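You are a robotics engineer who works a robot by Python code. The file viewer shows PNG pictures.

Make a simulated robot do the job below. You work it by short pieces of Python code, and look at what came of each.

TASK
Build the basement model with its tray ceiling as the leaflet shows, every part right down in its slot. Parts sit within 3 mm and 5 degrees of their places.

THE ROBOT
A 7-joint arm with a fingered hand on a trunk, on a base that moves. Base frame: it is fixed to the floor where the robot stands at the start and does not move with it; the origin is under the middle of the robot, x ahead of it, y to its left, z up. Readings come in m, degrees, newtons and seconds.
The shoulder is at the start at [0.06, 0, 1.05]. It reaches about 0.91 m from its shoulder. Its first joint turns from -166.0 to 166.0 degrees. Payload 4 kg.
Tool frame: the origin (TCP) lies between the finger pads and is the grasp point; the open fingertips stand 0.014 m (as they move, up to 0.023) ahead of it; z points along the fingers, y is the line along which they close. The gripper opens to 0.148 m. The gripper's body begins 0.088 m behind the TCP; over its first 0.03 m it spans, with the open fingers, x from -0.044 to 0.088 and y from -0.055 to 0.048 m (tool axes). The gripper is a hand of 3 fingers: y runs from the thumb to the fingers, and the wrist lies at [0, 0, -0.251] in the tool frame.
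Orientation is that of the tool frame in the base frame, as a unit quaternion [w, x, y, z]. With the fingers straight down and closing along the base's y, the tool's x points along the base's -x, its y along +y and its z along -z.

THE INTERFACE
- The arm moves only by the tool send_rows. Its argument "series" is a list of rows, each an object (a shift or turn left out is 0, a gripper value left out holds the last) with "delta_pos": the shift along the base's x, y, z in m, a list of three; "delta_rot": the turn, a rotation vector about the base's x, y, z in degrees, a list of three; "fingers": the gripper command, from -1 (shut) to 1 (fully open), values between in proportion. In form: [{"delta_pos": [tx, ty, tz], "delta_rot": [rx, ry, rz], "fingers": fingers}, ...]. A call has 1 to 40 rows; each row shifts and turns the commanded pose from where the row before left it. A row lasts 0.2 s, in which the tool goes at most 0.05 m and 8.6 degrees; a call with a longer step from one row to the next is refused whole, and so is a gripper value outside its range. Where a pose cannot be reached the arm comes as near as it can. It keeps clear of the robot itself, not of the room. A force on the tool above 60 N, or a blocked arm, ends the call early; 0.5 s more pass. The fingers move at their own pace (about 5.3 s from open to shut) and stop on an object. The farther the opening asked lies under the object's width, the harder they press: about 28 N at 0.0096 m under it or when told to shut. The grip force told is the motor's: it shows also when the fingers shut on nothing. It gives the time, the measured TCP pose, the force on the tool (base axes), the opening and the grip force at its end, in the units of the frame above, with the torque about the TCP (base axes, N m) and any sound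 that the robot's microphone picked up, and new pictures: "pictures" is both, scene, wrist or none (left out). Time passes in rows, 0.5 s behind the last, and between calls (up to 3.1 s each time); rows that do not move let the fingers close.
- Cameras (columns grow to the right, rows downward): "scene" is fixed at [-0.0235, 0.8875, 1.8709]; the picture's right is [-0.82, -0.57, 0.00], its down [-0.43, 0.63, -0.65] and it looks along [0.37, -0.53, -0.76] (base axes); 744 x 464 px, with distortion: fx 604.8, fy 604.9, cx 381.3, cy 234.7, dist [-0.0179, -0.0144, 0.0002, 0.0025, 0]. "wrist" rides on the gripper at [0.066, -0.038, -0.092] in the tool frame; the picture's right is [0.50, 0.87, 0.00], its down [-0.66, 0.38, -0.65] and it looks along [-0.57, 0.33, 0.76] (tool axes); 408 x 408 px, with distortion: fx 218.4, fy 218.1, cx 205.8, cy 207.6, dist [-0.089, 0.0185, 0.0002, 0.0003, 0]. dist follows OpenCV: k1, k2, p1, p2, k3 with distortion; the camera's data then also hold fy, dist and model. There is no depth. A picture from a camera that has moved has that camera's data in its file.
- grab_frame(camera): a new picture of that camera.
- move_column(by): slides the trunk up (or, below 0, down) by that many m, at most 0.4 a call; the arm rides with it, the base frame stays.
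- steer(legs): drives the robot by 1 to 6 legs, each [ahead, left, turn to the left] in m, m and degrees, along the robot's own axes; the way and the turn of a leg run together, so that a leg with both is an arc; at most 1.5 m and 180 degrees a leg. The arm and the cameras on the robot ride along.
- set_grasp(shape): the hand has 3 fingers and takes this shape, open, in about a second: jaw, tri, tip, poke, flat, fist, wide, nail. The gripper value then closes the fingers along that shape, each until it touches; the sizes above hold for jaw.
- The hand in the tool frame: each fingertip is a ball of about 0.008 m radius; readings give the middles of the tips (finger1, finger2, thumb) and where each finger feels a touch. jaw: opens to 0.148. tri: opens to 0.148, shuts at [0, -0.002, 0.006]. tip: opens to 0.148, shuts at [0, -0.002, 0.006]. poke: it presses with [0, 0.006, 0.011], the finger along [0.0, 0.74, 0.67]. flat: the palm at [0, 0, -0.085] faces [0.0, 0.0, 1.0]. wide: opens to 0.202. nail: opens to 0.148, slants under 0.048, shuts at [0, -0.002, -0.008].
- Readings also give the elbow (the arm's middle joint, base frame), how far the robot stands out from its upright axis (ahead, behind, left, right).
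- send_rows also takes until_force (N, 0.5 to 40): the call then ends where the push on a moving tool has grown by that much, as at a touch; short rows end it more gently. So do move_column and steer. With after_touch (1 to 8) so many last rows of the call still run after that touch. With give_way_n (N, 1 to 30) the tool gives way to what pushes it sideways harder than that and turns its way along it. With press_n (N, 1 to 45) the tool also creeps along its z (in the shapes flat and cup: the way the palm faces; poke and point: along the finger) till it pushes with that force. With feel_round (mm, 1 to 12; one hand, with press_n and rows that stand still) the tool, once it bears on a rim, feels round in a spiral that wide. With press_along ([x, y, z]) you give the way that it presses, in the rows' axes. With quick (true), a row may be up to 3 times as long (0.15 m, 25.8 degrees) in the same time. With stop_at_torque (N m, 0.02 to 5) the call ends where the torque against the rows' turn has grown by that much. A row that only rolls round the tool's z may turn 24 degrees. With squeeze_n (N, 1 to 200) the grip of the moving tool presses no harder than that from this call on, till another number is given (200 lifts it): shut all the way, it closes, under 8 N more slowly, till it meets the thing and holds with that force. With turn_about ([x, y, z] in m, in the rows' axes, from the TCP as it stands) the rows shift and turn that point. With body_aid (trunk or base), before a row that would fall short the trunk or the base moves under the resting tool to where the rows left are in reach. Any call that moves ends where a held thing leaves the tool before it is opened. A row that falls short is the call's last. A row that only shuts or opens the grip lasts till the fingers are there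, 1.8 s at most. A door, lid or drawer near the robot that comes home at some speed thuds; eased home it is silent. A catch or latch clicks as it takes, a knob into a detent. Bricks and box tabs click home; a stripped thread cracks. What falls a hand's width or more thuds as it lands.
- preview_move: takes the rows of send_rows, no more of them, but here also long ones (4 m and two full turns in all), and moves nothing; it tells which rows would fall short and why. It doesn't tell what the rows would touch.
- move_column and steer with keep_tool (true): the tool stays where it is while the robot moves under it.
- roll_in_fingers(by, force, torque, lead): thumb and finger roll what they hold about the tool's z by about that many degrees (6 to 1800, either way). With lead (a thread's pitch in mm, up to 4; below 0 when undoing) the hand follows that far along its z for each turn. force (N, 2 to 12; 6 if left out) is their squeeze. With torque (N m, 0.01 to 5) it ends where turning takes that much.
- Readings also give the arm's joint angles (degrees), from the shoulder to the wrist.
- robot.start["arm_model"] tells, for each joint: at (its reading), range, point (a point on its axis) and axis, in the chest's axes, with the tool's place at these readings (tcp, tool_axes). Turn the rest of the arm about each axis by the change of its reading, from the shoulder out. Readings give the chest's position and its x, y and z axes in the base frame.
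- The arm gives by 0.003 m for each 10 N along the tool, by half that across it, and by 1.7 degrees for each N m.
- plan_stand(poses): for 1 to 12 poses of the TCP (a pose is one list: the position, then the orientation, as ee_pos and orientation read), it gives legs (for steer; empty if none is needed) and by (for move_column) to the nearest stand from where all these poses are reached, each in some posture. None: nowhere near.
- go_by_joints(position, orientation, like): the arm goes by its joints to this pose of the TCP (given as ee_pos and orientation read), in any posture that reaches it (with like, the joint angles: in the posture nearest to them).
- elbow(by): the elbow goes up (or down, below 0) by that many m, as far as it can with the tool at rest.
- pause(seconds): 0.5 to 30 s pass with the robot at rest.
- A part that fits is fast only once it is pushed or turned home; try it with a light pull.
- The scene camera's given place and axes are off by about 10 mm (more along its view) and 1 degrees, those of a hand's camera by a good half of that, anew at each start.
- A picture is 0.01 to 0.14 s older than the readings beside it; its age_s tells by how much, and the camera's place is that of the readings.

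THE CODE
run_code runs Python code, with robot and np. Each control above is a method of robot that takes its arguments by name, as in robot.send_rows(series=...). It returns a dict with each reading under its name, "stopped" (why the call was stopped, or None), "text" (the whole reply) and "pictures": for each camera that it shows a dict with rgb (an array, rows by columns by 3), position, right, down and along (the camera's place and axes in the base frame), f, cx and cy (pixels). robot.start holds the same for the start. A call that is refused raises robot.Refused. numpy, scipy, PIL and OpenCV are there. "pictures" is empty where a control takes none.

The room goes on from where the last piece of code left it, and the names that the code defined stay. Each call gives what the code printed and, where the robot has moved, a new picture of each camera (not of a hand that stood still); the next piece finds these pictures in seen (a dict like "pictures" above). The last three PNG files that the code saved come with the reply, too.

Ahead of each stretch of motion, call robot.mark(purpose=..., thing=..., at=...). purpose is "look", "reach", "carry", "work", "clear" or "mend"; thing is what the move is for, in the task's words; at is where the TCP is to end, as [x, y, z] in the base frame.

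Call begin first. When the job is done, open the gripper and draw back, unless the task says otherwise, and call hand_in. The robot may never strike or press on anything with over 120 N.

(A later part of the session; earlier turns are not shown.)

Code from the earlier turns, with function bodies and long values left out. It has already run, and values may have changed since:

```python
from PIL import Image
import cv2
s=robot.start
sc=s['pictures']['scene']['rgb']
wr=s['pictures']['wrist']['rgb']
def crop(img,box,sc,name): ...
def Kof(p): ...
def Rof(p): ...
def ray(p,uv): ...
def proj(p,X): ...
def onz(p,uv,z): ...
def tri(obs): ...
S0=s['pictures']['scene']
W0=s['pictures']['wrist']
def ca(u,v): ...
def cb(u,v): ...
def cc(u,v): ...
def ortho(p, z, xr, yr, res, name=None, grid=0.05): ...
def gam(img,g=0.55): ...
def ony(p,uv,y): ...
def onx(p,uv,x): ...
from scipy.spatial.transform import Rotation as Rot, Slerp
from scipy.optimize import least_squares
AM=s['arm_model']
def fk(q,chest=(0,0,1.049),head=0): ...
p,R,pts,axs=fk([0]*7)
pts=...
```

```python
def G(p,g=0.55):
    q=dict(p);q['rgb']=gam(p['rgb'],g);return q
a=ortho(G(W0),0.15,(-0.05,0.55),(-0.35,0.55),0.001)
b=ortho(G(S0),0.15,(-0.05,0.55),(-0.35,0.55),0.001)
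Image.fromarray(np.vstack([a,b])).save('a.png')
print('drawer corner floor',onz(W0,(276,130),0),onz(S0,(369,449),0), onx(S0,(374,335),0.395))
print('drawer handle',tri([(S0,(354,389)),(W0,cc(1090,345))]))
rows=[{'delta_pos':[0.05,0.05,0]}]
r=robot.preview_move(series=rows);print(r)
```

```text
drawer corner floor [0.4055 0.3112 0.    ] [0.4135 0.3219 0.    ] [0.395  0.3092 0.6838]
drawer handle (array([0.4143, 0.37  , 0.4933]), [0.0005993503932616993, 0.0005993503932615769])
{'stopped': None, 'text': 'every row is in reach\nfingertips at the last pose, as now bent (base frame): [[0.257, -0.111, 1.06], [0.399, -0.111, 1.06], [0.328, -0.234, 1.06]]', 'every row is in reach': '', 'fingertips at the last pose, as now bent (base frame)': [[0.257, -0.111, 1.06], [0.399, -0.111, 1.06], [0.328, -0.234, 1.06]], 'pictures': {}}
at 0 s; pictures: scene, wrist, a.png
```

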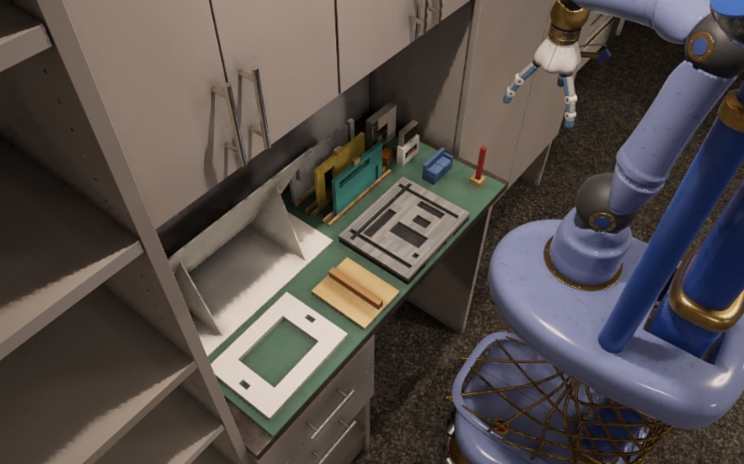

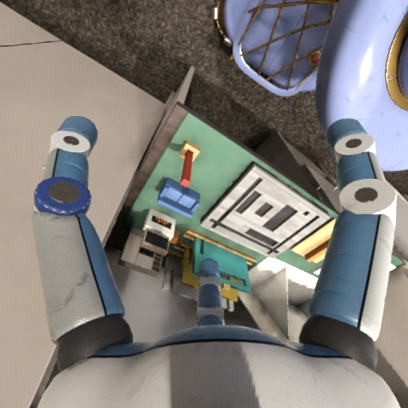

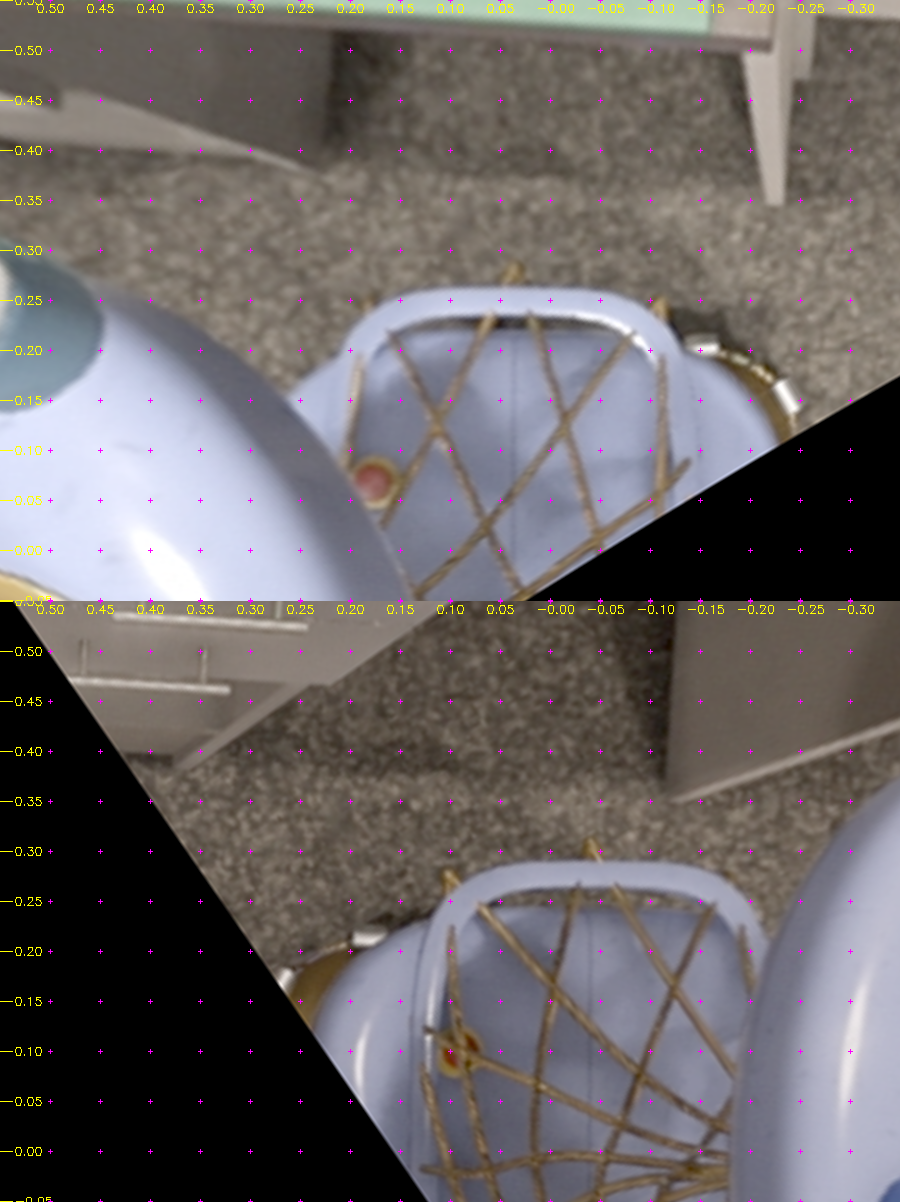

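```python
def Rz(a): return Rot.from_euler('z',a,degrees=True).as_matrix()
def Rx(a): return Rot.from_euler('x',a,degrees=True).as_matrix()
def Ry(a): return Rot.from_euler('y',a,degrees=True).as_matrix()
FO=np.array([0.342,-0.222,0]);FR=Rz(-3.7)
def fbox(x0,x1,y0,y1,z0,z1): 
    return (FO+FR@np.array([(x0+x1)/2,(y0+y1)/2,(z0+z1)/2]),FR,np.array([x1-x0,y1-y0,z1-z0])/2)
OB={'cab':fbox(0.165,0.5,0,0.905,1.21,2),'h1':fbox(0.125,0.17,0.18,0.26,1.235,1.42),'h2':fbox(0.125,0.17,0.62,0.70,1.235,1.42),
'back':fbox(0.455,0.6,-0.1,1,0,2),'right':fbox(0.135,0.6,-0.6,0,0,2),'left':fbox(0.09,0.6,0.905,1.5,0,2),'desk':fbox(0,0.5,0,0.905,0.73,0.765),
'leaf':(np.array([0.722,0.395,0.903]),FR@Ry(-30),np.array([0.003,0.215,0.16])),
'leafsup':(np.array([0.66,0.40,0.88]),FR,np.array([0.04,0.135,0.12])),
'teal':(np.array([0.626,0.04,0.83]),FR,np.array([0.005,0.095,0.066])),
'yellow':(np.array([0.68,0.04,0.83]),FR,np.array([0.005,0.095,0.066])),
'grey':(np.array([0.735,0.04,0.825]),FR,np.array([0.005,0.12,0.06])),
'bar':(np.array([0.70,-0.16,0.82]),FR,np.array([0.015,0.05,0.055])),
'fire':(np.array([0.605,-0.15,0.815]),FR,np.array([0.012,0.036,0.05])),
'post':(np.array([0.403,-0.175,0.825]),FR,np.array([0.008,0.008,0.06]))}
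def sdbox(P,b):
    q=np.abs((P-b[0])@b[1])-b[2]
    return np.linalg.norm(np.maximum(q,0),axis=1)+np.minimum(q.max(1),0)
def seg(a,b,r,n=6): return [np.r_[np.array(a)*(1-t)+np.array(b)*t,r] for t in np.linspace(0,1,n)]
FD=[np.array([.866,.5,0]),np.array([-.866,.5,0]),np.array([0,-1,0])];ez=np.array([0,0,1.])
def handsph(Rf):
    d={}
    d['fing']=np.array(sum([seg(f*.036-.09*ez,f*Rf-.022*ez,.012,8)+seg(f*Rf-.016*ez,f*Rf+.006*ez,.0085,5) for f in FD],[]))
    d['palm']=np.array([np.r_[.028*np.cos(a),.028*np.sin(a),z,.022] for a in np.arange(0,6.28,.52) for z in(-.109,-.135)]+seg([0,0,-.15],[0,0,-.22],.036))
    d['cam']=np.array([[.07,-.04,-.098,.02],[.05,-.03,-.115,.015]])
    d['wrist']=np.array([[0,0,-.251,.045]])
    return d
LIM=np.array(AM['range'])
def ik(p,R,q0,chest,head=0,w=0.002,qn=None):
    qn=np.array(q0 if qn is None else qn,float)
    def f(q):
        pp,RR,_,_=fk(q,chest,head)
        return np.r_[(pp-p)*100,Rot.from_matrix(RR@R.T).as_rotvec()*30,w*(q-qn)]
    r=least_squares(f,np.clip(q0,LIM[:,0]+.01,LIM[:,1]-.01),bounds=(LIM[:,0],LIM[:,1]),max_nfev=60)
    return r.x,np.linalg.norm(r.fun[:3])/100
def clear(p,R,Rf,q=None,chest=None,head=0,skip=(),extra=None,top=4):
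    d={k:np.c_[v[:,:3]@R.T+p,v[:,3]] for k,v in handsph(Rf).items()}
    if extra is not None: d['held']=np.c_[extra[:,:3]@R.T+p,extra[:,3]]
    if q is not None:
        _,_,pts,axs=fk(q,chest,head)
        d['fore']=np.array(seg(pts[5],pts[4],.04,12)+seg(pts[4],pts[3],.055,5));d['upper']=np.array(seg(pts[1],pts[3],.055,10))
    out=sorted((round(float((sdbox(v[:,:3],b)-v[:,3]).min()),4),k,n) for k,v in d.items() for n,b in OB.items() if n not in skip and (k,n) not in skip)
    return out[:top]
R0=np.diag([-1.,1,-1]);p0=np.array(s['ee_pos'])
camT=R0.T@(W0['position']-p0);camR=R0.T@Rof(W0);print(camT,camR)
def wcam(p,R,rgb=None):
    c=dict(W0);M=R@camR;c.update(position=p+R@camT,right=M[:,0],down=M[:,1],along=M[:,2])
    if rgb is not None:c['rgb']=rgb
    return c
def Rdown(phi): 
    c,sn=np.cos(np.radians(phi)),np.sin(np.radians(phi));return np.array([[c,sn,0],[sn,-c,0],[0,0,-1.]]).T
def Rlook(a,pitch=0,yaw=0): return FR@Rz(yaw)@Rx(90-pitch)@Rdown(a-30)
CH=(0.11,0.05,0.85)
def leafview(p,R):
    c=wcam(p,R);im=(wr*0.6).astype('u1').copy();b=OB['leaf']
    for yy in np.linspace(-.21,.21,7):
        P=np.array([b[0]+b[1]@np.array([0,yy,z]) for z in np.linspace(-.155,.155,30)]);Xc=(P-c['position'])@Rof(c);ok=(Xc[:,2]>0)&(np.hypot(Xc[:,0],Xc[:,1])<1.6*Xc[:,2])
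        if ok.sum()>1:cv2.polylines(im,[proj(c,P[ok]).astype('i4')],False,(255,255,0))
    for z in np.linspace(-.155,.155,5):
        P=np.array([b[0]+b[1]@np.array([0,yy,z]) for yy in np.linspace(-.21,.21,30)]);Xc=(P-c['position'])@Rof(c);ok=(Xc[:,2]>0)&(np.hypot(Xc[:,0],Xc[:,1])<1.6*Xc[:,2])
        if ok.sum()>1:cv2.polylines(im,[proj(c,P[ok]).astype('i4')],False,(255,0,0))
    return im
ims=[]
for w,a,pi,ya in [((0.70,-0.03,1.12),60,10,-5),((0.70,0.05,1.12),75,5,-8),((0.70,0.15,1.125),75,3,-8),((0.70,0.15,1.125),90,0,-8),((0.70,0.05,1.12),90,10,-8),((0.71,0.22,1.13),90,10,-5)]:
    R=Rlook(a,pi,ya);p=np.array(w)+R[:,2]*.251
    q,e=ik(p,R,[0,40,0,50,90,90,0],CH,w=0.001)
    print(w,a,pi,ya,p,q.round(0),round(e,4),clear(p,R,.082,q,CH),wcam(p,R)['position'])
    ims.append(leafview(p,R))
Image.fromarray(np.vstack([np.hstack(ims[:3]),np.hstack(ims[3:])])).save('a.png')
```

```text
[ 0.0647 -0.0369 -0.0936] [[ 0.5014 -0.6535 -0.567 ]
 [ 0.8652  0.3803  0.3268]
 [ 0.002  -0.6545  0.7561]]
(0.7, -0.03, 1.12) 60 10 -5 [0.7374 0.2143 1.0764] [ 4. 32. -7. 63. 84. 91. 54.] 0.0 [(-0.0032, 'fing', 'back'), (0.0233, 'fore', 'cab'), (0.0241, 'fing', 'leaf'), (0.028, 'cam', 'cab')] [0.7623 0.1286 1.156 ]
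(0.7, 0.05, 1.12) 75 5 -8 [0.7507 0.2948 1.0981] [-2. 31. -4. 65. 88. 79. 39.] 0.0 [(-0.0075, 'fing', 'back'), (0.0058, 'cam', 'cab'), (0.0237, 'fore', 'cab'), (0.0266, 'fing', 'leafsup')] [0.7523 0.2057 1.1779]
(0.7, 0.15, 1.125) 75 3 -8 [0.7508 0.3954 1.1119] [-11.  33.  -1.  61.  89.  68.  42.] 0.0 [(-0.0047, 'cam', 'cab'), (-0.0011, 'fing', 'back'), (0.027, 'fore', 'cab'), (0.0271, 'fing', 'cab')] [0.7519 0.3036 1.1885]
(0.7, 0.15, 1.125) 90 0 -8 [0.7509 0.3958 1.125 ] [-11.  33.   0.  61.  92.  68.  25.] 0.0 [(-0.0156, 'cam', 'cab'), (0.0072, 'fing', 'back'), (0.0268, 'fore', 'cab'), (0.032, 'fing', 'cab')] [0.7323 0.304  1.1995]
(0.7, 0.05, 1.12) 90 10 -8 [0.7501 0.2921 1.0764] [-3. 31. -6. 65. 84. 79. 25.] 0.0 [(0.0003, 'fing', 'back'), (0.0172, 'cam', 'cab'), (0.0238, 'fore', 'cab'), (0.0397, 'fore', 'h1')] [0.7344 0.2144 1.166 ]
(0.71, 0.22, 1.13) 90 10 -5 [0.7474 0.4643 1.0864] [-20.  40.  -5.  49.  82.  66.  36.] 0.0 [(0.0072, 'cam', 'cab'), (0.0133, 'fing', 'back'), (0.029, 'fing', 'leafsup'), (0.035, 'wrist', 'cab')] [0.7358 0.386  1.176 ]
at 0 s; pictures: a.png
```

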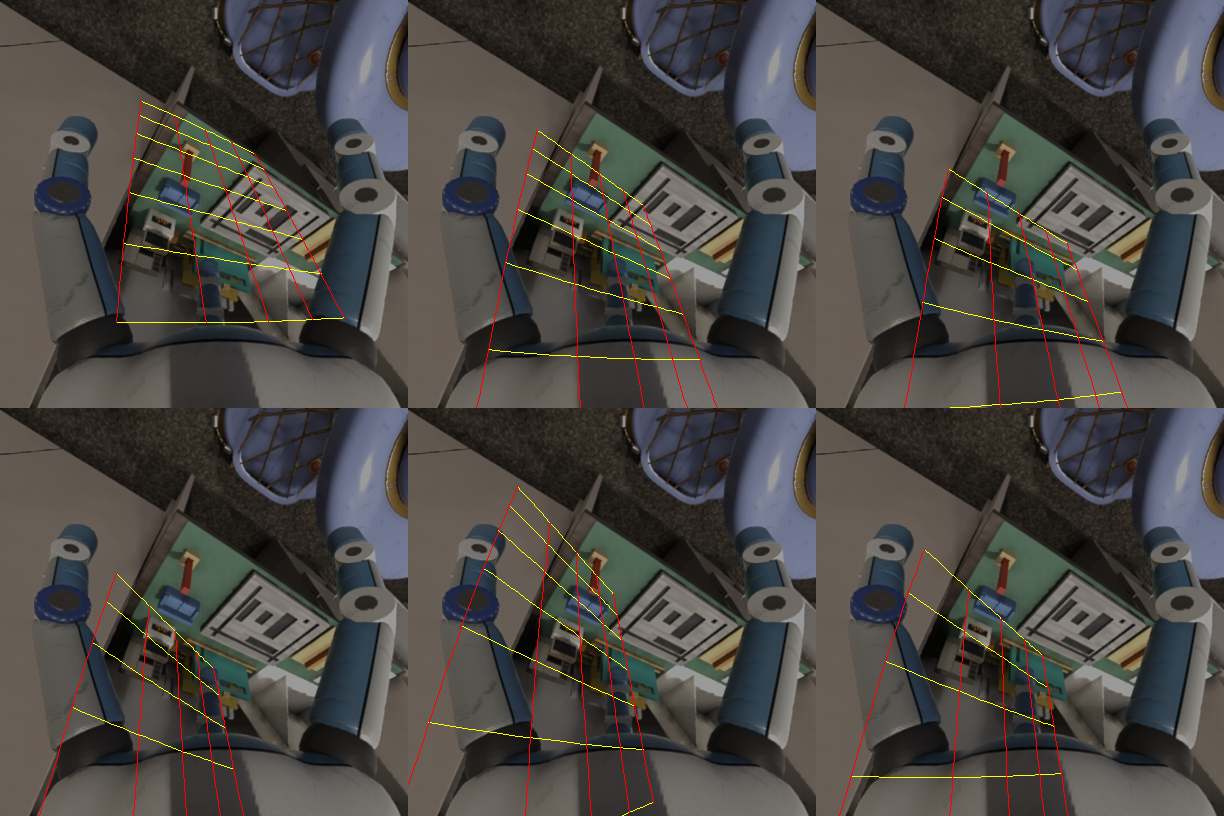

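```python
def q2R(q): return Rot.from_quat([q[1],q[2],q[3],q[0]]).as_matrix()
def R2q(R): q=Rot.from_matrix(R).as_quat();return [q[3],q[0],q[1],q[2]]
ST={'r':s};VW=[dict(W0,p=p0,R=R0,w=s['width'],tips=s['fingertips'],tag='start')];VS=[dict(S0,p=p0,R=R0,tips=s['fingertips'],tag='start')]
def pose(): r=ST['r'];return np.array(r['ee_pos']),q2R(r['orientation'])
def joints(): return np.array(ST['r']['joint angles'])
def chest(): 
    r=ST['r'];a=r['chest axes'][0];return np.array(r['chest position']),np.degrees(np.arctan2(a[1],a[0]))
def rec(r,tag='',show=True):
    if 'ee_pos' in r: ST['r']=r
    p,R=pose()
    for k,L in (('wrist',VW),('scene',VS)):
        if k in r['pictures']: L.append(dict(r['pictures'][k],p=p,R=R,w=ST['r']['width'],tips=ST['r']['fingertips'],tag=tag))
    if show:
        skip=('trunk travel','robot x','stands out','chest','shape','elbow')
        print('|',tag,'W%d S%d'%(len(VW)-1,len(VS)-1),'; '.join(l for l in r['text'].split('\n') if not l.startswith(skip)))
    return r
def grab(cam='wrist',tag=''): return rec(robot.grab_frame(camera=cam),tag,False)
def sample(fn,dp=0.04,da=7.5,ramp=True):
    # fn(t)->(p,R), t in 0..1 ; returns eased samples
    ts=np.linspace(0,1,401);P=[fn(t) for t in ts]
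    c=[0]
    for a,b in zip(P[:-1],P[1:]):
        c.append(c[-1]+max(np.linalg.norm(b[0]-a[0])/dp,np.degrees(Rot.from_matrix(b[1]@a[1].T).magnitude())/da)+1e-9)
    c=np.array(c);n=int(np.ceil(c[-1]+(2 if ramp else 0)));w=np.ones(n)
    if ramp: w=np.minimum(1,np.minimum(np.arange(1,n+1),np.arange(n,0,-1))/3)
    while c[-1]*w.max()/w.sum()>1.02:
        n+=1;w=np.minimum(1,np.minimum(np.arange(1,n+1),np.arange(n,0,-1))/3)
    return [fn(t) for t in np.interp(np.cumsum(w)/w.sum()*c[-1],c,ts)]
def torows(P,start=None,fingers=None):
    a=start or pose();rows=[]
    for b in P:
        rows.append({'delta_pos':(b[0]-a[0]).tolist(),'delta_rot':np.degrees(Rot.from_matrix(b[1]@a[1].T).as_rotvec()).tolist()});a=b
    if fingers is not None: rows[0]['fingers']=float(fingers)
    return rows
def check(P,Rf,skip=(),extra=None,every=2,q=None,ch=None):
    q=joints() if q is None else q;c,h=ch or chest()
    for i,(p,R) in enumerate(P):
        q,e=ik(p,R,q,c,h)
        if i%every==0 or i==len(P)-1: print(i,p.round(3),q.round(0),round(e,4),clear(p,R,Rf,q,c,h,skip,extra,3))
    return q
def run(P,tag,fingers=None,pics='both',**k):
    rows=torows(P,fingers=fingers)
    return rec(robot.send_rows(series=rows,pictures=pics,**k),tag)
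wA=p0-R0[:,2]*.251;wB=np.array([0.31,-0.17,1.31])
def f1(t):
    R=Rz(-3.7*t)@Rx(75*t)@Rdown(180-150*t);return wA+(wB-wA)*t+R[:,2]*.251,R
P=sample(f1);check(P,.082,every=4)
print(robot.preview_move(series=torows(P))['text'])
robot.mark(purpose='look',thing='leaflet',at=f1(1)[0].tolist())
r=run(sample(lambda t:f1(t*.45)),'turn1')
```

```text
0 [ 0.278 -0.197  1.066] [ -12.  -15.  -46.  119.  -10.   73. -118.] 0.0 [(0.1328, 'fing', 'right'), (0.1513, 'palm', 'right'), (0.1557, 'wrist', 'right')]
4 [ 0.284 -0.141  1.071] [-10. -14. -43. 119.   2.  78. -96.] 0.0 [(0.1309, 'fing', 'right'), (0.1514, 'wrist', 'right'), (0.1527, 'palm', 'right')]
8 [ 0.291 -0.081  1.089] [ -7. -13. -41. 119.  14.  85. -71.] 0.0 [(0.144, 'fing', 'right'), (0.147, 'wrist', 'right'), (0.152, 'fore', 'right')]
12 [ 0.3   -0.028  1.118] [ -5. -12. -38. 119.  26.  91. -45.] 0.0 [(0.1396, 'palm', 'h1'), (0.1428, 'wrist', 'right'), (0.1478, 'fore', 'right')]
16 [0.309 0.018 1.158] [ -4. -11. -36. 119.  39.  97. -17.] 0.0 [(0.1061, 'fing', 'h1'), (0.1249, 'palm', 'h1'), (0.1388, 'wrist', 'right')]
20 [0.319 0.053 1.205] [ -3. -11. -34. 119.  51. 103.  11.] 0.0 [(0.0771, 'fing', 'h1'), (0.116, 'palm', 'h1'), (0.1169, 'fing', 'cab')]
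24 [0.326 0.072 1.245] [ -3. -10. -33. 119.  61. 106.  34.] 0.0 [(0.0671, 'fing', 'h1'), (0.0997, 'cam', 'h1'), (0.1063, 'fing', 'cab')]
every row is in reach
fingertips at the last pose, as now bent (base frame): [[0.408, 0.073, 1.244], [0.284, 0.062, 1.175], [0.286, 0.099, 1.312]]
| turn1 W1 S1 time: 3.1; ee_pos: [0.2968, -0.046, 1.1045]; orientation: [-0.158, 0.542, 0.789, 0.242]; ft_force: [0.1, 0.0, -0.6]; ft_torque: [0.0, 0.02, -0.01]; width: 0.1479; grip_force: 0.1; fingertips: [[0.0714, 0.0401, 0.0059], [-0.0708, 0.0411, 0.0066], [0.0006, -0.0819, 0.0064]]; joint angles: [-5.5, -12.5, -37.9, 119.0, 21.3, 88.5, -55.5]; joints allow a turn about the tool's z of: [230.0, -200.0]
at 3 s; pictures: scene, wrist
```

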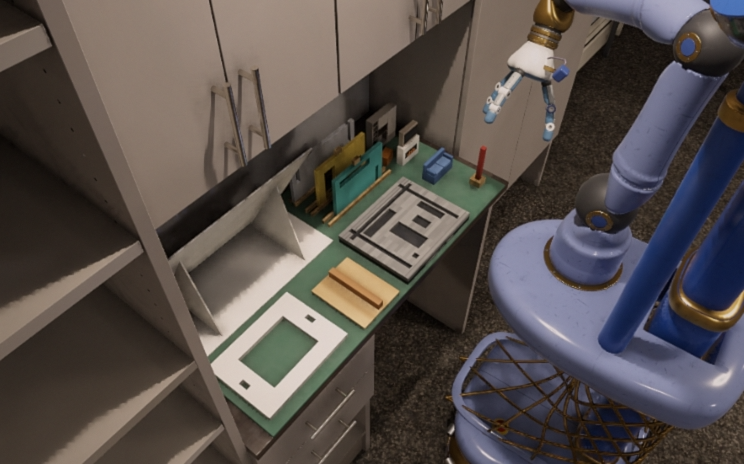

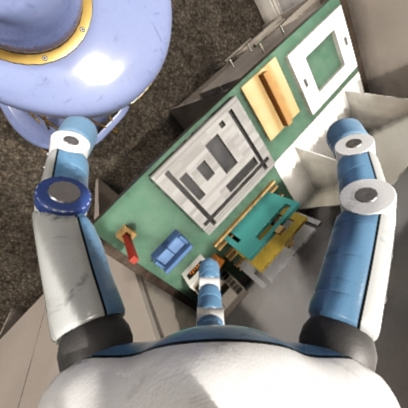

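```python
p,R=pose();q=joints()
for d in [(0,0,-.2),(.05,.025,-.2),(.11,.05,-.2)]:
    print(clear(p+d,R,.082,q,np.array([0,0,1.049])+d))
robot.mark(purpose='look',thing='leaflet',at=(p+[.11,.05,-.2]).tolist())
r=rec(robot.move_column(by=-0.2),'col');print(r['chest position'],r['stands out'])
grab('wrist','col');grab('scene','col')
```

```text
[(0.0627, 'fing', 'post'), (0.0983, 'fing', 'desk'), (0.1136, 'palm', 'post'), (0.1438, 'wrist', 'right')]
[(0.079, 'fing', 'post'), (0.0983, 'fing', 'desk'), (0.0998, 'palm', 'post'), (0.1059, 'wrist', 'right')]
[(0.0756, 'wrist', 'right'), (0.0805, 'fore', 'right'), (0.0983, 'fing', 'desk'), (0.0984, 'palm', 'right')]
| col W1 S1 time: 6.1; ee_pos: [0.296, -0.047, 0.9058]; orientation: [-0.158, 0.541, 0.79, 0.242]; ft_force: [0.5, 0.5, 0.7]; ft_torque: [-0.02, 0.01, 0.02]; width: 0.1479; grip_force: 0.1; fingertips: [[0.0714, 0.0401, 0.0059], [-0.0708, 0.0411, 0.0066], [0.0006, -0.0819, 0.0064]]; joint angles: [-6.2, -12.6, -38.5, 118.9, 21.2, 88.6, -55.3]
[-0.0006, 0.0008, 0.85] [0.372, 0.285, 0.334, 0.261]
at 6 s; pictures: scene, wrist
```

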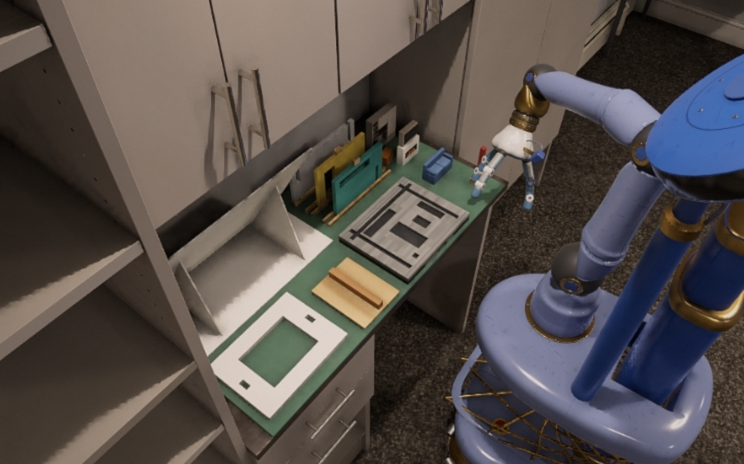

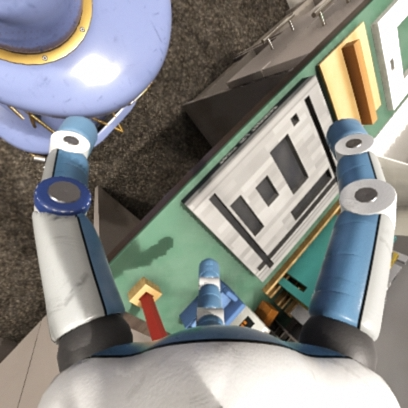

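```python
r=rec(robot.steer(legs=[[0.11,0.05,0]]),'steer');print(r['chest position'],r['chest axes'],r['robot x, y, heading'],r['stands out'])
r=grab('wrist','steer');print(r['text'])
crop(gam(VW[-1]['rgb'],.8),(0,0,408,408),3,'a.png')
```

```text
| steer W2 S3 time: 7.7; ee_pos: [0.4084, 0.003, 0.9048]; orientation: [-0.158, 0.541, 0.79, 0.242]; ft_force: [0.1, -1.4, -0.1]; ft_torque: [0.05, 0.02, -0.01]; width: 0.1479; grip_force: 0.1; fingertips: [[0.0714, 0.0401, 0.0059], [-0.0708, 0.0411, 0.0066], [0.0006, -0.0819, 0.0064]]; joint angles: [-6.2, -12.6, -38.6, 119.0, 21.2, 88.5, -55.4]
[0.113, 0.0503, 0.8494] [[1.0, 0.0, -0.0002], [0.0, 1.0, -0.0001], [0.0002, 0.0001, 1.0]] [0.1115, 0.0489, -0.0] [0.372, 0.335, 0.334, 0.311]
taken
at 8 s; pictures: scene, wrist, a.png
```

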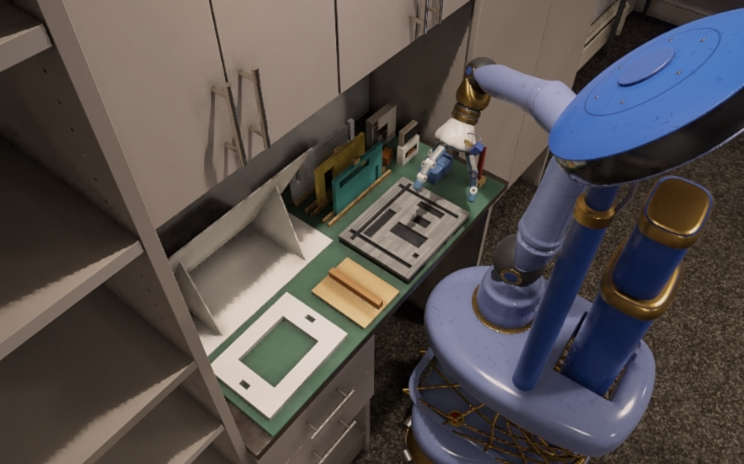

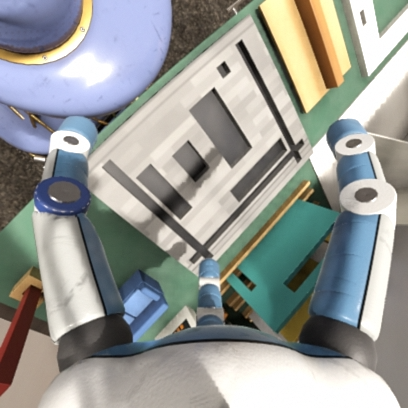

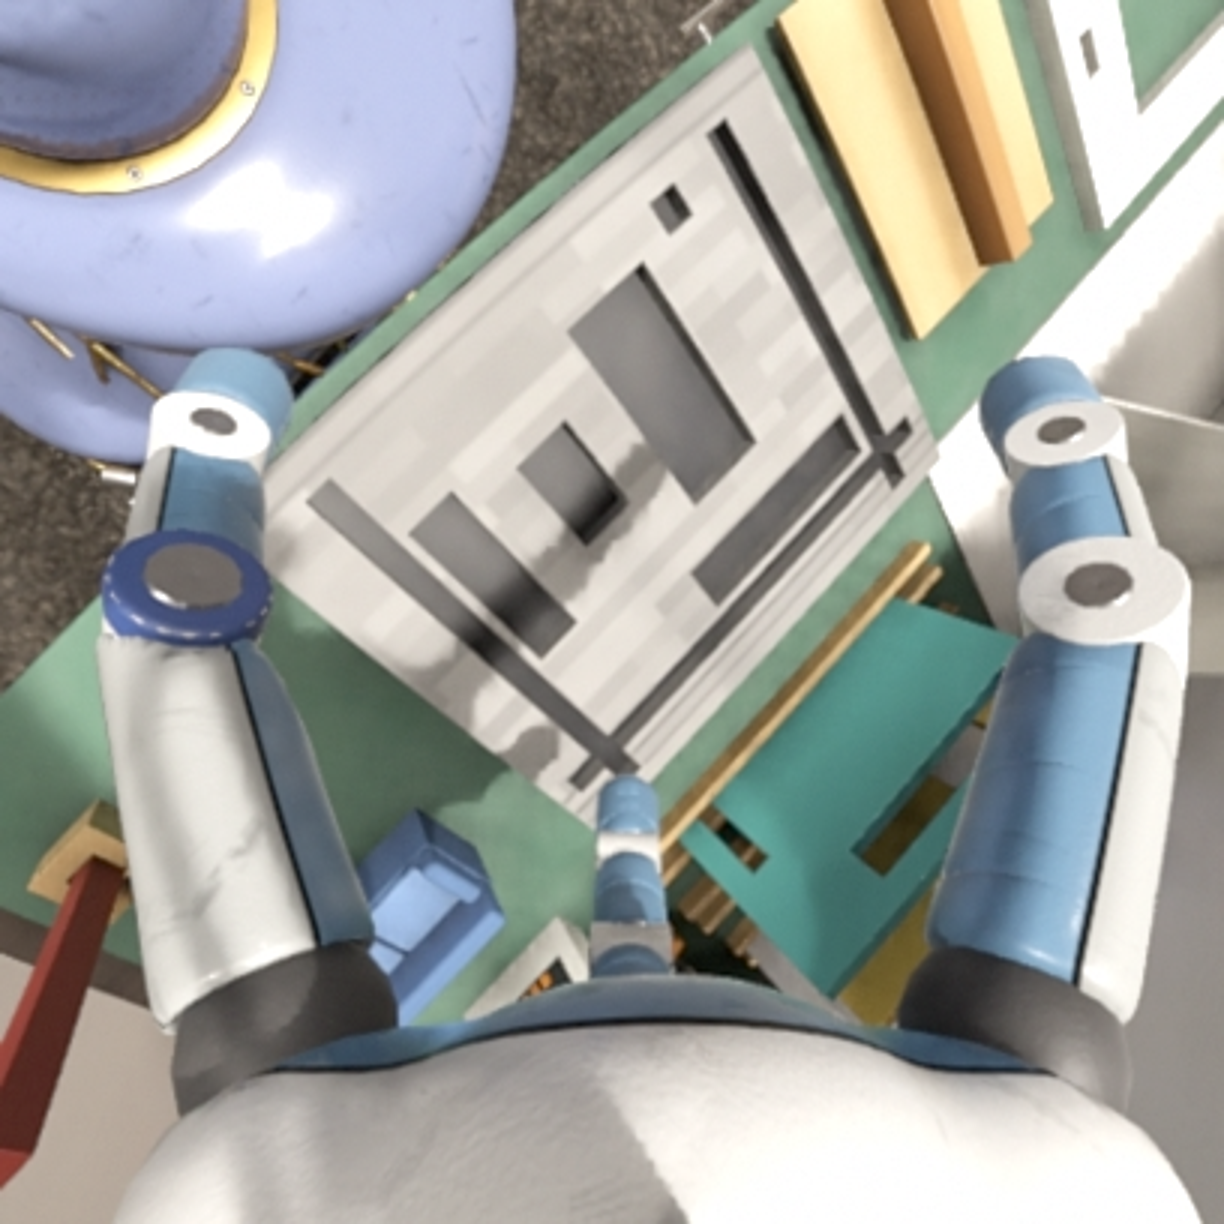

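```python
for v in VW: print(v['tag'],v['R'].T@(v['position']-v['p']),np.degrees(Rot.from_matrix(camR.T@v['R'].T@Rof(v)).as_rotvec()),v['age_s'])
c3=lambda u,v:((u+.5)/3-.5,(v+.5)/3-.5)
cor={'sofa':[(568,327),(643,264),(754,440),(697,503)],'table':[(517,466),(566,422),(627,499),(586,545)],'fire':[(409,532),(452,492),(574,623),(541,657)],
'bar':[(692,573),(842,414),(861,449),(718,607)],'post':[(650,203),(672,184),(692,213),(671,233)],'L':[(706,134),(724,120),(905,473),(893,488)],'R':[(305,499),(330,479),(637,767)],'B':[(569,779),(581,791),(903,418),(912,434)],'out':[(749,42),(938,460)]}
PC=np.array([0.467,0.068,0])
for k,L in cor.items(): print(k,[((onz(VW[3],c3(*u),0.784)-PC)@FR)[:2].round(4).tolist() for u in L])
ims=[ortho(v,0.784,(0.33,0.61),(-0.1,0.24),0.0006) for v in VW]
Image.fromarray(np.vstack([np.hstack(ims[:2]),np.hstack(ims[2:])])).save('a.png')
```

```text
start [ 0.0647 -0.0369 -0.0936] [ 0. -0.  0.] 0.076
turn1 [ 0.0661 -0.038  -0.0923] [ 0.1489 -0.0782  0.2873] 0.076
col [ 0.0679 -0.0379 -0.0924] [ 0.0631 -0.0072  0.2533] 0.073
steer [ 0.0657 -0.0357 -0.0931] [0.0873 0.0489 0.3164] 0.093
sofa [[-0.0727, 0.0024], [-0.0711, 0.039], [0.0103, 0.0387], [0.0115, 0.0025]]
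table [[-0.0505, -0.043], [-0.0494, -0.0192], [-0.0117, -0.0194], [-0.0105, -0.0432]]
fire [[-0.0604, -0.0854], [-0.0598, -0.0656], [0.0089, -0.0671], [0.0088, -0.0854]]
bar [[0.0328, -0.0173], [0.033, 0.0819], [0.0536, 0.0823], [0.0546, -0.0175]]
post [[-0.0848, 0.0541], [-0.0846, 0.0654], [-0.0727, 0.0664], [-0.0725, 0.0549]]
L [[-0.0897, 0.0876], [-0.0893, 0.0971], [0.0828, 0.0984], [0.0834, 0.0885]]
R [[-0.0907, -0.1003], [-0.0897, -0.0904], [0.0819, -0.092]]
B [[0.0588, -0.1149], [0.068, -0.1156], [0.0594, 0.1108], [0.0698, 0.1117]]
out [[-0.1036, 0.1221], [0.0933, 0.1196]]
at 8 s; pictures: a.png
```

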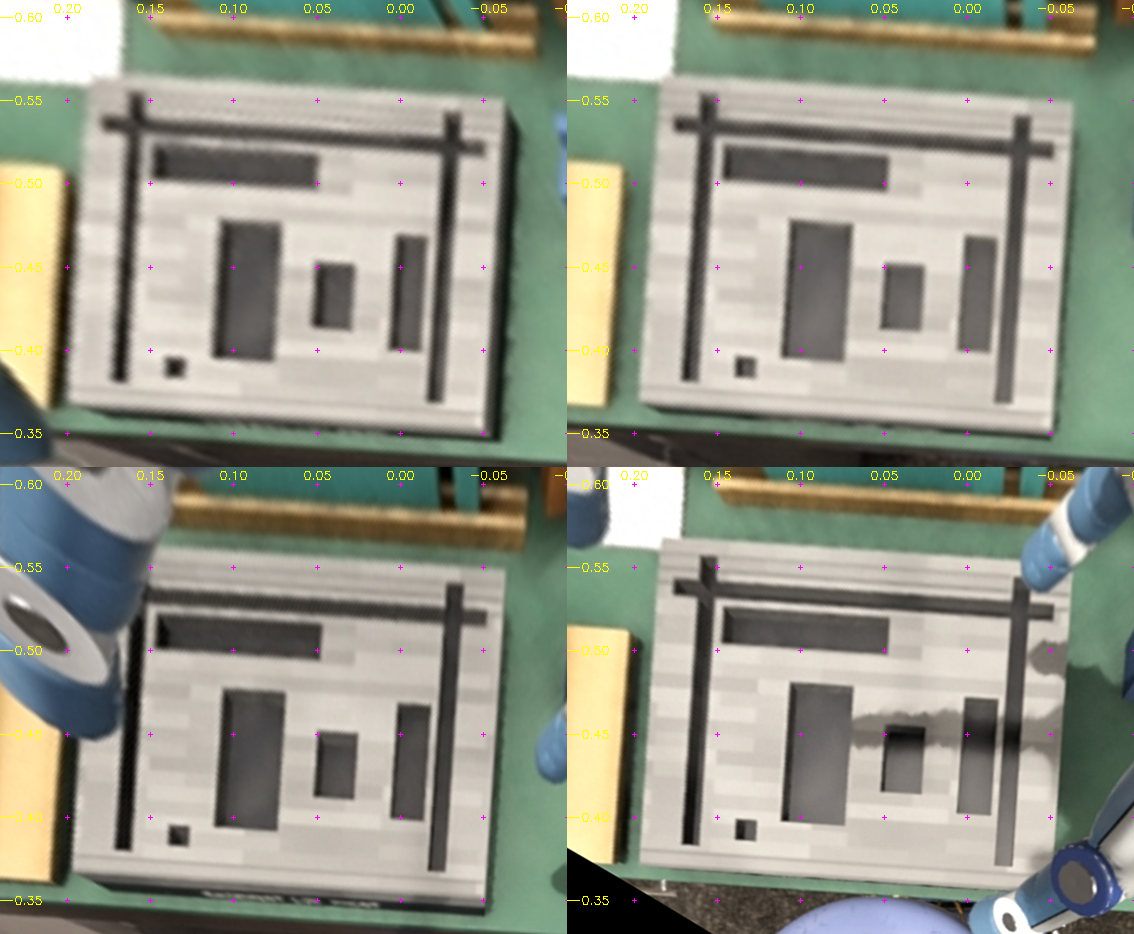

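```python
from scipy.ndimage import map_coordinates, gaussian_filter1d
camT=np.array([0.066,-0.038,-0.0922])
al=np.array([-0.866*0.655,0.5*0.655,0.7556]);ri=np.array([.5,.866,0]);al/=np.linalg.norm(al);ri/=np.linalg.norm(ri);camR=np.array([ri,np.cross(al,ri),al]).T
for v in VW: print(np.degrees(Rot.from_matrix(camR.T@v['R'].T@Rof(v)).as_rotvec()))
CAL={'he':np.zeros(6),'dv':{},'in':np.zeros(3)}
def toolpose(v):
    # fuse the TCP reading and the camera's told place
    Rc=Rot.from_matrix(Rof(v)@camR.T);Rm=Rot.concatenate([Rc,Rot.from_matrix(v['R'])]).mean().as_matrix()
    return 0.5*(v['p']+v['position']-Rm@camT),Rm
def mk(v,he,dv,intr):
    if 'tp' not in v: v['tp']=toolpose(v)
    p,R=v['tp'];p=p+dv[:3];R=Rot.from_rotvec(dv[3:]).as_matrix()@R
    M=R@camR@Rot.from_rotvec(he[3:]).as_matrix();c=dict(v)
    c.update(position=p+R@(camT+he[:3]),right=M[:,0],down=M[:,1],along=M[:,2],pt=p,Rt=R,f=v['f']*(1+intr[0]),fy=v['fy']*(1+intr[0]),cx=v['cx']+intr[1],cy=v['cy']+intr[2]);return c
def C(i):
    i=i%len(VW);return mk(VW[i],CAL['he'],CAL['dv'].get(i,np.zeros(6)),CAL['in'])
def toolcam(i=-1):
    v=dict(VW[i]);v['tp']=(np.zeros(3),np.eye(3));return mk(v,CAL['he'],np.zeros(6),CAL['in'])
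def handmask(i):
    c=toolcam(i);m=np.zeros((408,408),'u1');m[318:]=1
    for f,t in zip(FD,VW[i]['tips']):
        t=np.array(t)
        for sp in seg(f*.036-.09*ez,t-.028*ez,.013,25)+seg(t-.028*ez,t,.0115,10):
            X=(sp[:3]-c['position'])@Rof(c);u=proj(c,sp[:3])[0]
            cv2.circle(m,(int(u[0]),int(u[1])),int(218*sp[3]/X[2])+3,1,-1)
    if 'xmask' in VW[i]: m|=VW[i]['xmask']
    return m
def findedge(c,A,B,inside=None,rng=3,step=2.5,mask=None,pol=1,thr=10,trim=2.0):
    A=np.array(A,float);B=np.array(B,float)
    T=np.linspace(0,1,200)[:,None];X=A+T*(B-A);Xc=(X-c['position'])@Rof(c)
    ok=(Xc[:,2]>0.02)&(np.hypot(Xc[:,0],Xc[:,1])<1.5*Xc[:,2])
    if ok.sum()<3:return np.zeros((0,2))
    X=X[ok];U=proj(c,X);L=np.r_[0,np.cumsum(np.linalg.norm(np.diff(U,axis=0),axis=1))]
    if L[-1]<2*trim+.5:return np.zeros((0,2))
    ls=np.linspace(trim,L[-1]-trim,max(1,int((L[-1]-2*trim)/step))+1);idx=np.clip(np.searchsorted(L,ls),1,len(U)-1)
    img=c['rgb'].astype(float);H,W=img.shape[:2];out=[];ss=np.arange(-rng-1.5,rng+1.51,.25)
    for j in idx:
        u=U[j];t=U[j]-U[j-1];t/=np.linalg.norm(t);n=np.array([-t[1],t[0]])
        if not(6<u[0]<W-7 and 6<u[1]<H-7):continue
        if mask is not None and mask[int(u[1]),int(u[0])]:continue
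        if inside is not None and (proj(c,X[j]+0.001*np.array(inside))[0]-u)@n>0:n=-n
        Q=u+ss[:,None]*n
        pr=np.array([map_coordinates(img[...,k],[Q[:,1],Q[:,0]],order=1,mode='nearest') for k in range(3)])
        g=gaussian_filter1d(pr,2.4,order=1,axis=1,mode='nearest')*4
        g=pol*g.mean(0) if pol else np.sqrt((g**2).mean(0))
        k=6+np.argmax(g[6:-6])
        if g[k]<thr or g[k]<g[k-1] or g[k]<g[k+1]:continue
        d=0.5*(g[k-1]-g[k+1])/(g[k-1]-2*g[k]+g[k+1]-1e-9)
        out.append(u+n*(ss[k]+d*.25))
    return np.array(out).reshape(-1,2)
def undist(c,U):
    x=(U[:,0]-c['cx'])/c['f'];y=(U[:,1]-c['cy'])/c['fy'];k1,k2,p1,p2,_=c['dist'];a,b=x.copy(),y.copy()
    for _ in range(12):
        r2=a*a+b*b;g=1+k1*r2+k2*r2*r2
        a,b=(x-2*p1*a*b-p2*(r2+2*a*a))/g,(y-p1*(r2+2*b*b)-2*p2*a*b)/g
    return np.c_[a,b,np.ones(len(a))]
def lineres(c,A,B,U):
    R=Rof(c);n=np.cross((A-c['position'])@R,(B-c['position'])@R);n=n/np.hypot(n[...,0],n[...,1])[...,None]
    return (undist(c,U)*n).sum(-1)*c['f']
RE={'sofa':[-.072,.011,.0025,.039],'table':[-.05,-.011,-.043,-.0193],'fire':[-.060,.009,-.0854,-.0663],'bar':[.033,.054,-.0174,.082],'post':[-.0847,-.0726,.0545,.066],'L':[-.0897,.083,.088,.098],'R':[-.0897,.083,-.101,-.091],'B':[.059,.069,-.115,.111]}
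RE={k:np.array(v)+[.004,.004,.0015,.0015] for k,v in RE.items()}
PL=np.array([0.463,0.0667,0.784,np.radians(-3.7)])
def recedges(r,pl,z=0):
    R=Rz(np.degrees(pl[3]));o=pl[:3];x0,x1,y0,y1=r;w=lambda x,y:o+R@np.array([x,y,z])
    return [(w(x0,y0),w(x0,y1),R[:,0]),(w(x1,y0),w(x1,y1),-R[:,0]),(w(x0,y0),w(x1,y0),R[:,1]),(w(x0,y1),w(x1,y1),-R[:,1])]
KEYS=list(RE)
def measure_plate(i,rng,keys=None,c=None,mask=True):
    c=c or C(i);m=handmask(i) if mask else None;U=[];I=[]
    for k in keys or VW[i].get('keys',KEYS):
        for e,(A,B,n) in enumerate(recedges(RE[k],PL)):
            u=findedge(c,A,B,n,rng,3.0,m);U.append(u);I+= [KEYS.index(k)*4+e]*len(u)
    return np.vstack(U),np.array(I,int)
def bundle(views,rng=3,sp=0.0006,sr=0.08,si=(0.003,1.0)):
    global PL
    M={i:measure_plate(i,rng) for i in views};RE0=np.concatenate([RE[k] for k in KEYS])
    x0=np.r_[CAL['he'],CAL['in'],PL,RE0,np.concatenate([CAL['dv'].get(i,np.zeros(6)) for i in views])]
    def f(x,det=False):
        he=x[:6];intr=x[6:9];pl=x[9:13];re=x[13:45].reshape(8,4);dv=x[45:].reshape(-1,6)
        E=[e for r in re for e in recedges(r,pl)];A=np.array([e[0] for e in E]);B=np.array([e[1] for e in E]);out=[]
        for j,i in enumerate(views):
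            U,I=M[i];r=lineres(mk(VW[i],he,dv[j],intr),A[I],B[I],U)
            if det:print(i,len(r),'med',np.median(abs(r)).round(3),(dv[j,:3]*1e3).round(2),np.degrees(dv[j,3:]).round(2))
            r=r/0.3;out.append(np.sign(r)*np.sqrt(np.log1p(r*r)))
        g=[(re[5,2:].sum()+re[6,2:].sum())*1e5,(re[7,:2].mean()-.068)*1e5]
        return np.r_[np.concatenate(out),g,he[:3]/.004,he[3:]/np.radians(.5),intr/[si[0],si[1],si[1]],(dv[:,:3]/sp).ravel(),(dv[:,3:]/np.radians(sr)).ravel(),(re.ravel()-RE0)/.01,EXTRA(he,intr)]
    r=least_squares(f,x0,x_scale='jac',max_nfev=40);x=r.x
    CAL['he']=x[:6];CAL['in']=x[6:9];PL=x[9:13]
    for j,k in enumerate(KEYS):RE[k]=x[13+4*j:17+4*j]
    for j,i in enumerate(views):CAL['dv'][i]=x[45+6*j:51+6*j]
    sd=np.sqrt(np.diag(np.linalg.inv(r.jac.T@r.jac)))
    return f,x,sd
EXTRA=lambda he,intr:np.zeros(0)
def report(f,x,sd):
    f(x,True);print('he',x[:3]*1e3,np.degrees(x[3:6]),'sd',sd[:3]*1e3,np.degrees(sd[3:6]));print('in',x[6:9],sd[6:9]);print('PL',PL[:3],np.degrees(PL[3]),sd[9:12]*1e3)
    for k in KEYS: r=RE[k]*1e3;print(k,'c',r[:2].mean().round(1),r[2:].mean().round(1),'size',(r[1]-r[0]).round(1),(r[3]-r[2]).round(1))
for rng in (4,3,2): o=bundle([0,1,2,3],rng)
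report(*o)
```

```text
[ 0.0411 -0.0271 -0.1466]
[ 0.1899 -0.1056  0.1407]
[ 0.1041 -0.0345  0.1066]
[0.1284 0.0216 0.1698]
0 221 med 0.144 [ 0.04  0.01 -0.06] [-0.04  0.01 -0.01]
1 254 med 0.091 [ 0.01 -0.05  0.34] [-0.03 -0.06  0.05]
2 345 med 0.07 [ 0.5  -0.09 -0.11] [-0.01 -0.04 -0.05]
3 500 med 0.091 [-0.55  0.13 -0.16] [ 0.04  0.07 -0.  ]
he [-0.0559 -0.7156  0.2698] [ 0.162   0.0065 -0.3059] sd [1.8643 1.4986 3.5554] [0.1624 0.161  0.2019]
in [-0.0015  0.4294 -0.2758] [0.0027 0.687  0.7543]
PL [0.4605 0.0668 0.7813] -3.4755883484470624 [1.888  1.3935 3.6926]
sofa c -26.7 21.9 size 84.3 38.4
table c -26.6 -30.0 size 40.6 24.6
fire c -21.7 -74.8 size 70.3 20.5
bar c 46.9 33.7 size 22.2 100.2
post c -75.5 61.8 size 12.4 12.5
L c 0.6 94.8 size 174.6 10.2
R c 0.7 -94.8 size 174.9 10.7
B c 68.0 -0.0 size 10.1 229.8
at 8 s; pictures: none, as the robot has not moved
```

```python
def line(a,b,piv=(0,0,0)):
    piv=np.array(piv,float);sl=Slerp([0,1],Rot.from_matrix([a[1],b[1]]));A=a[0]+a[1]@piv;B=b[0]+b[1]@piv
    def f(t):
        R=sl(min(max(t,0),1)).as_matrix();return A+(B-A)*t-R@piv,R
    return f
WP=(0,0,-.251)
def fromw(w,R): return np.array(w)+R[:,2]*.251,R
La=fromw((0.56,-0.125,1.11),Rlook(60,15,0));Lb=fromw((0.70,-0.11,1.11),Rlook(60,15,0))
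P=sample(line(pose(),La,WP));q=check(P,.082)
P2=sample(line(La,Lb,WP));q=check(P2,.082,q=q)
robot.mark(purpose='look',thing='leaflet',at=Lb[0].tolist())
r=run(P,'La')
crop(gam(VW[-1]['rgb'],.8),(0,0,408,408),3,'a.png')
```

```text
0 [0.409 0.007 0.907] [ -6. -12. -38. 119.  22.  90. -54.] 0.0 [(0.0716, 'wrist', 'right'), (0.0767, 'fore', 'right'), (0.0953, 'palm', 'right')]
2 [0.416 0.025 0.92 ] [ -6.  -8. -38. 116.  27.  95. -44.] 0.0 [(0.0626, 'wrist', 'right'), (0.0678, 'fore', 'right'), (0.0829, 'wrist', 'cab')]
4 [0.431 0.048 0.939] [ -6.  -4. -38. 113.  33. 100. -32.] 0.0 [(0.056, 'wrist', 'right'), (0.0613, 'fore', 'right'), (0.0694, 'wrist', 'cab')]
6 [0.451 0.069 0.962] [ -7.   0. -37. 110.  41. 105. -19.] 0.0 [(0.0549, 'wrist', 'right'), (0.0595, 'wrist', 'cab'), (0.0601, 'fore', 'right')]
8 [0.479 0.087 0.986] [ -7.   4. -37. 106.  50. 109.  -4.] 0.0 [(0.0543, 'wrist', 'cab'), (0.0567, 'fore', 'cab'), (0.0579, 'wrist', 'right')]
10 [0.513 0.103 1.011] [ -7.   8. -37. 102.  60. 112.  11.] 0.0 [(0.0494, 'fore', 'cab'), (0.0541, 'wrist', 'cab'), (0.0611, 'wrist', 'right')]
12 [0.554 0.113 1.034] [ -6.  12. -37.  98.  70. 112.  27.] 0.0 [(0.0427, 'fore', 'cab'), (0.0538, 'fore', 'h1'), (0.0547, 'wrist', 'cab')]
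14 [0.576 0.117 1.045] [ -6.  14. -36.  95.  75. 111.  35.] 0.0 [(0.0399, 'fore', 'cab'), (0.0506, 'fore', 'h1'), (0.0523, 'cam', 'cab')]
0 [0.587 0.118 1.045] [ -6.  16. -36.  93.  76. 112.  36.] 0.0 [(0.0372, 'fore', 'cab'), (0.0489, 'fore', 'h1'), (0.0523, 'cam', 'cab')]
2 [0.646 0.124 1.045] [ -3.  26. -34.  80.  83. 112.  41.] 0.0 [(0.0322, 'fore', 'cab'), (0.0339, 'fore', 'h1'), (0.0523, 'cam', 'cab')]
4 [0.704 0.131 1.045] [  0.  36. -31.  64.  89. 112.  48.] 0.0 [(0.0225, 'fing', 'back'), (0.0297, 'fore', 'cab'), (0.0504, 'fore', 'h1')]
5 [0.716 0.132 1.045] [  1.  38. -30.  60.  90. 111.  50.] 0.0 [(0.011, 'fing', 'back'), (0.0333, 'fore', 'cab'), (0.0444, 'cam', 'back')]
| La W4 S4 time: 11.0; ee_pos: [0.5756, 0.1167, 1.0467]; orientation: [-0.582, 0.774, 0.179, 0.174]; ft_force: [0.1, 0.2, 0.0]; ft_torque: [-0.04, -0.03, -0.01]; width: 0.1479; grip_force: 0.0; fingertips: [[0.0714, 0.0401, 0.0059], [-0.0708, 0.0411, 0.0066], [0.0006, -0.0819, 0.0064]]; joint angles: [-5.1, 14.2, -35.2, 95.0, 74.4, 111.2, 35.4]; joints allow a turn about the tool's z of: [130.0, -200.0]
at 11 s; pictures: scene, wrist, a.png
```

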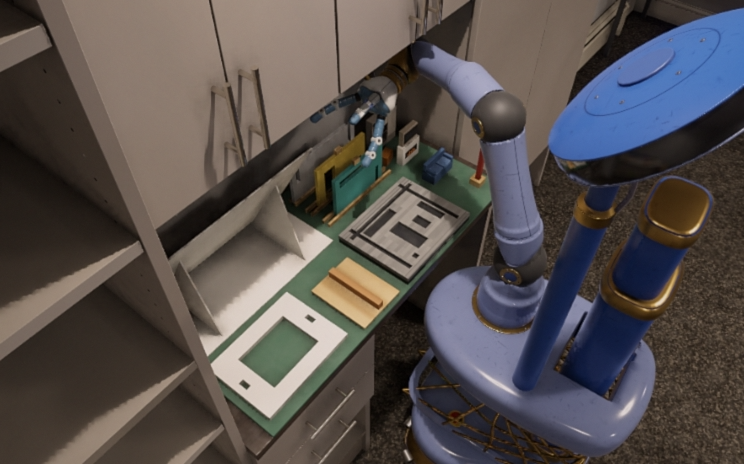

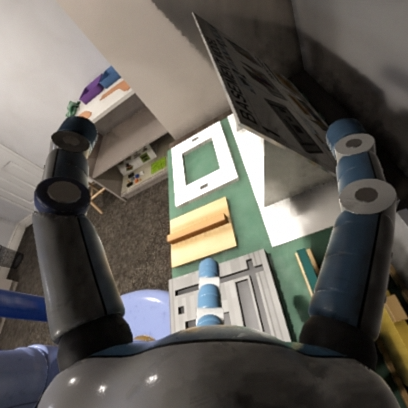

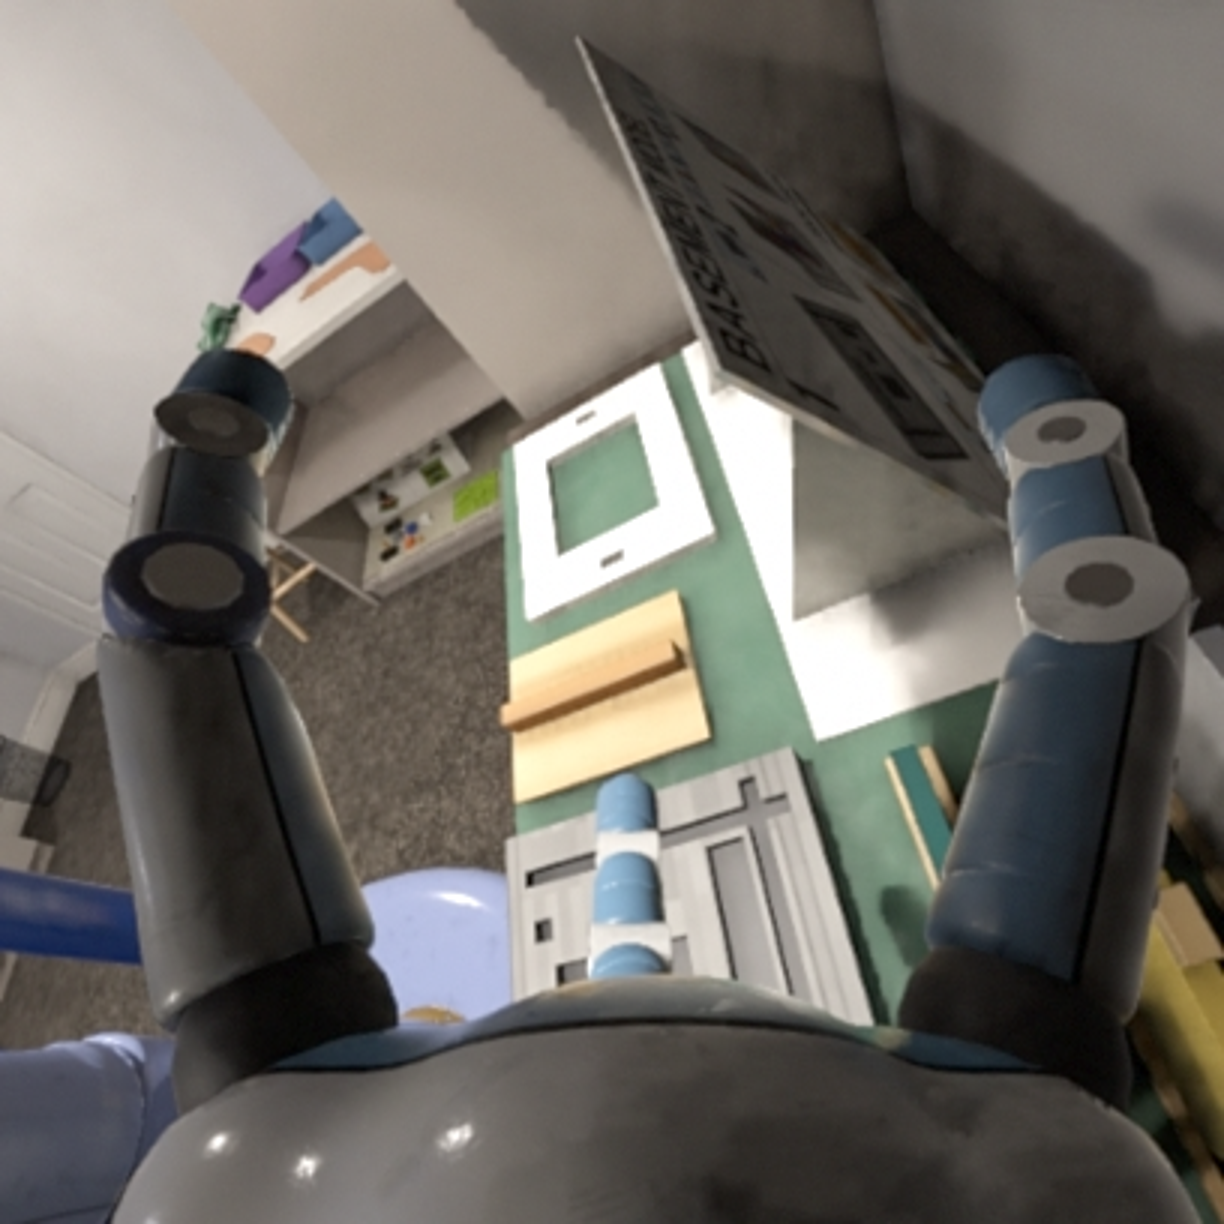

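```python
c4=C(4)
print('back corner',[onz(c4,c3(911,207),z) for z in (.76,.765)],'left front',onz(c4,c3(526,421),.76))
def toF(X): return (np.array(X)-FO)@FR
print(toF(onz(c4,c3(911,207),.76)),toF(onz(c4,c3(526,421),.76)))
crop(gam(VW[1]['rgb'],.8),(80,0,408,328),4,'a.png')
crop(gam(VW[2]['rgb'],.8),(80,0,408,340),4,'b.png')
crop(gam(VS[4]['rgb'],.7),(290,10,540,190),5,'c.png')
```

```text
back corner [array([0.8353, 0.6357, 0.76  ]), array([0.8323, 0.6278, 0.765 ])] left front [0.4089 0.6637 0.76  ]
[0.4369 0.8878 0.76  ] [0.0096 0.8882 0.76  ]
at 11 s; pictures: a.png, b.png, c.png
```

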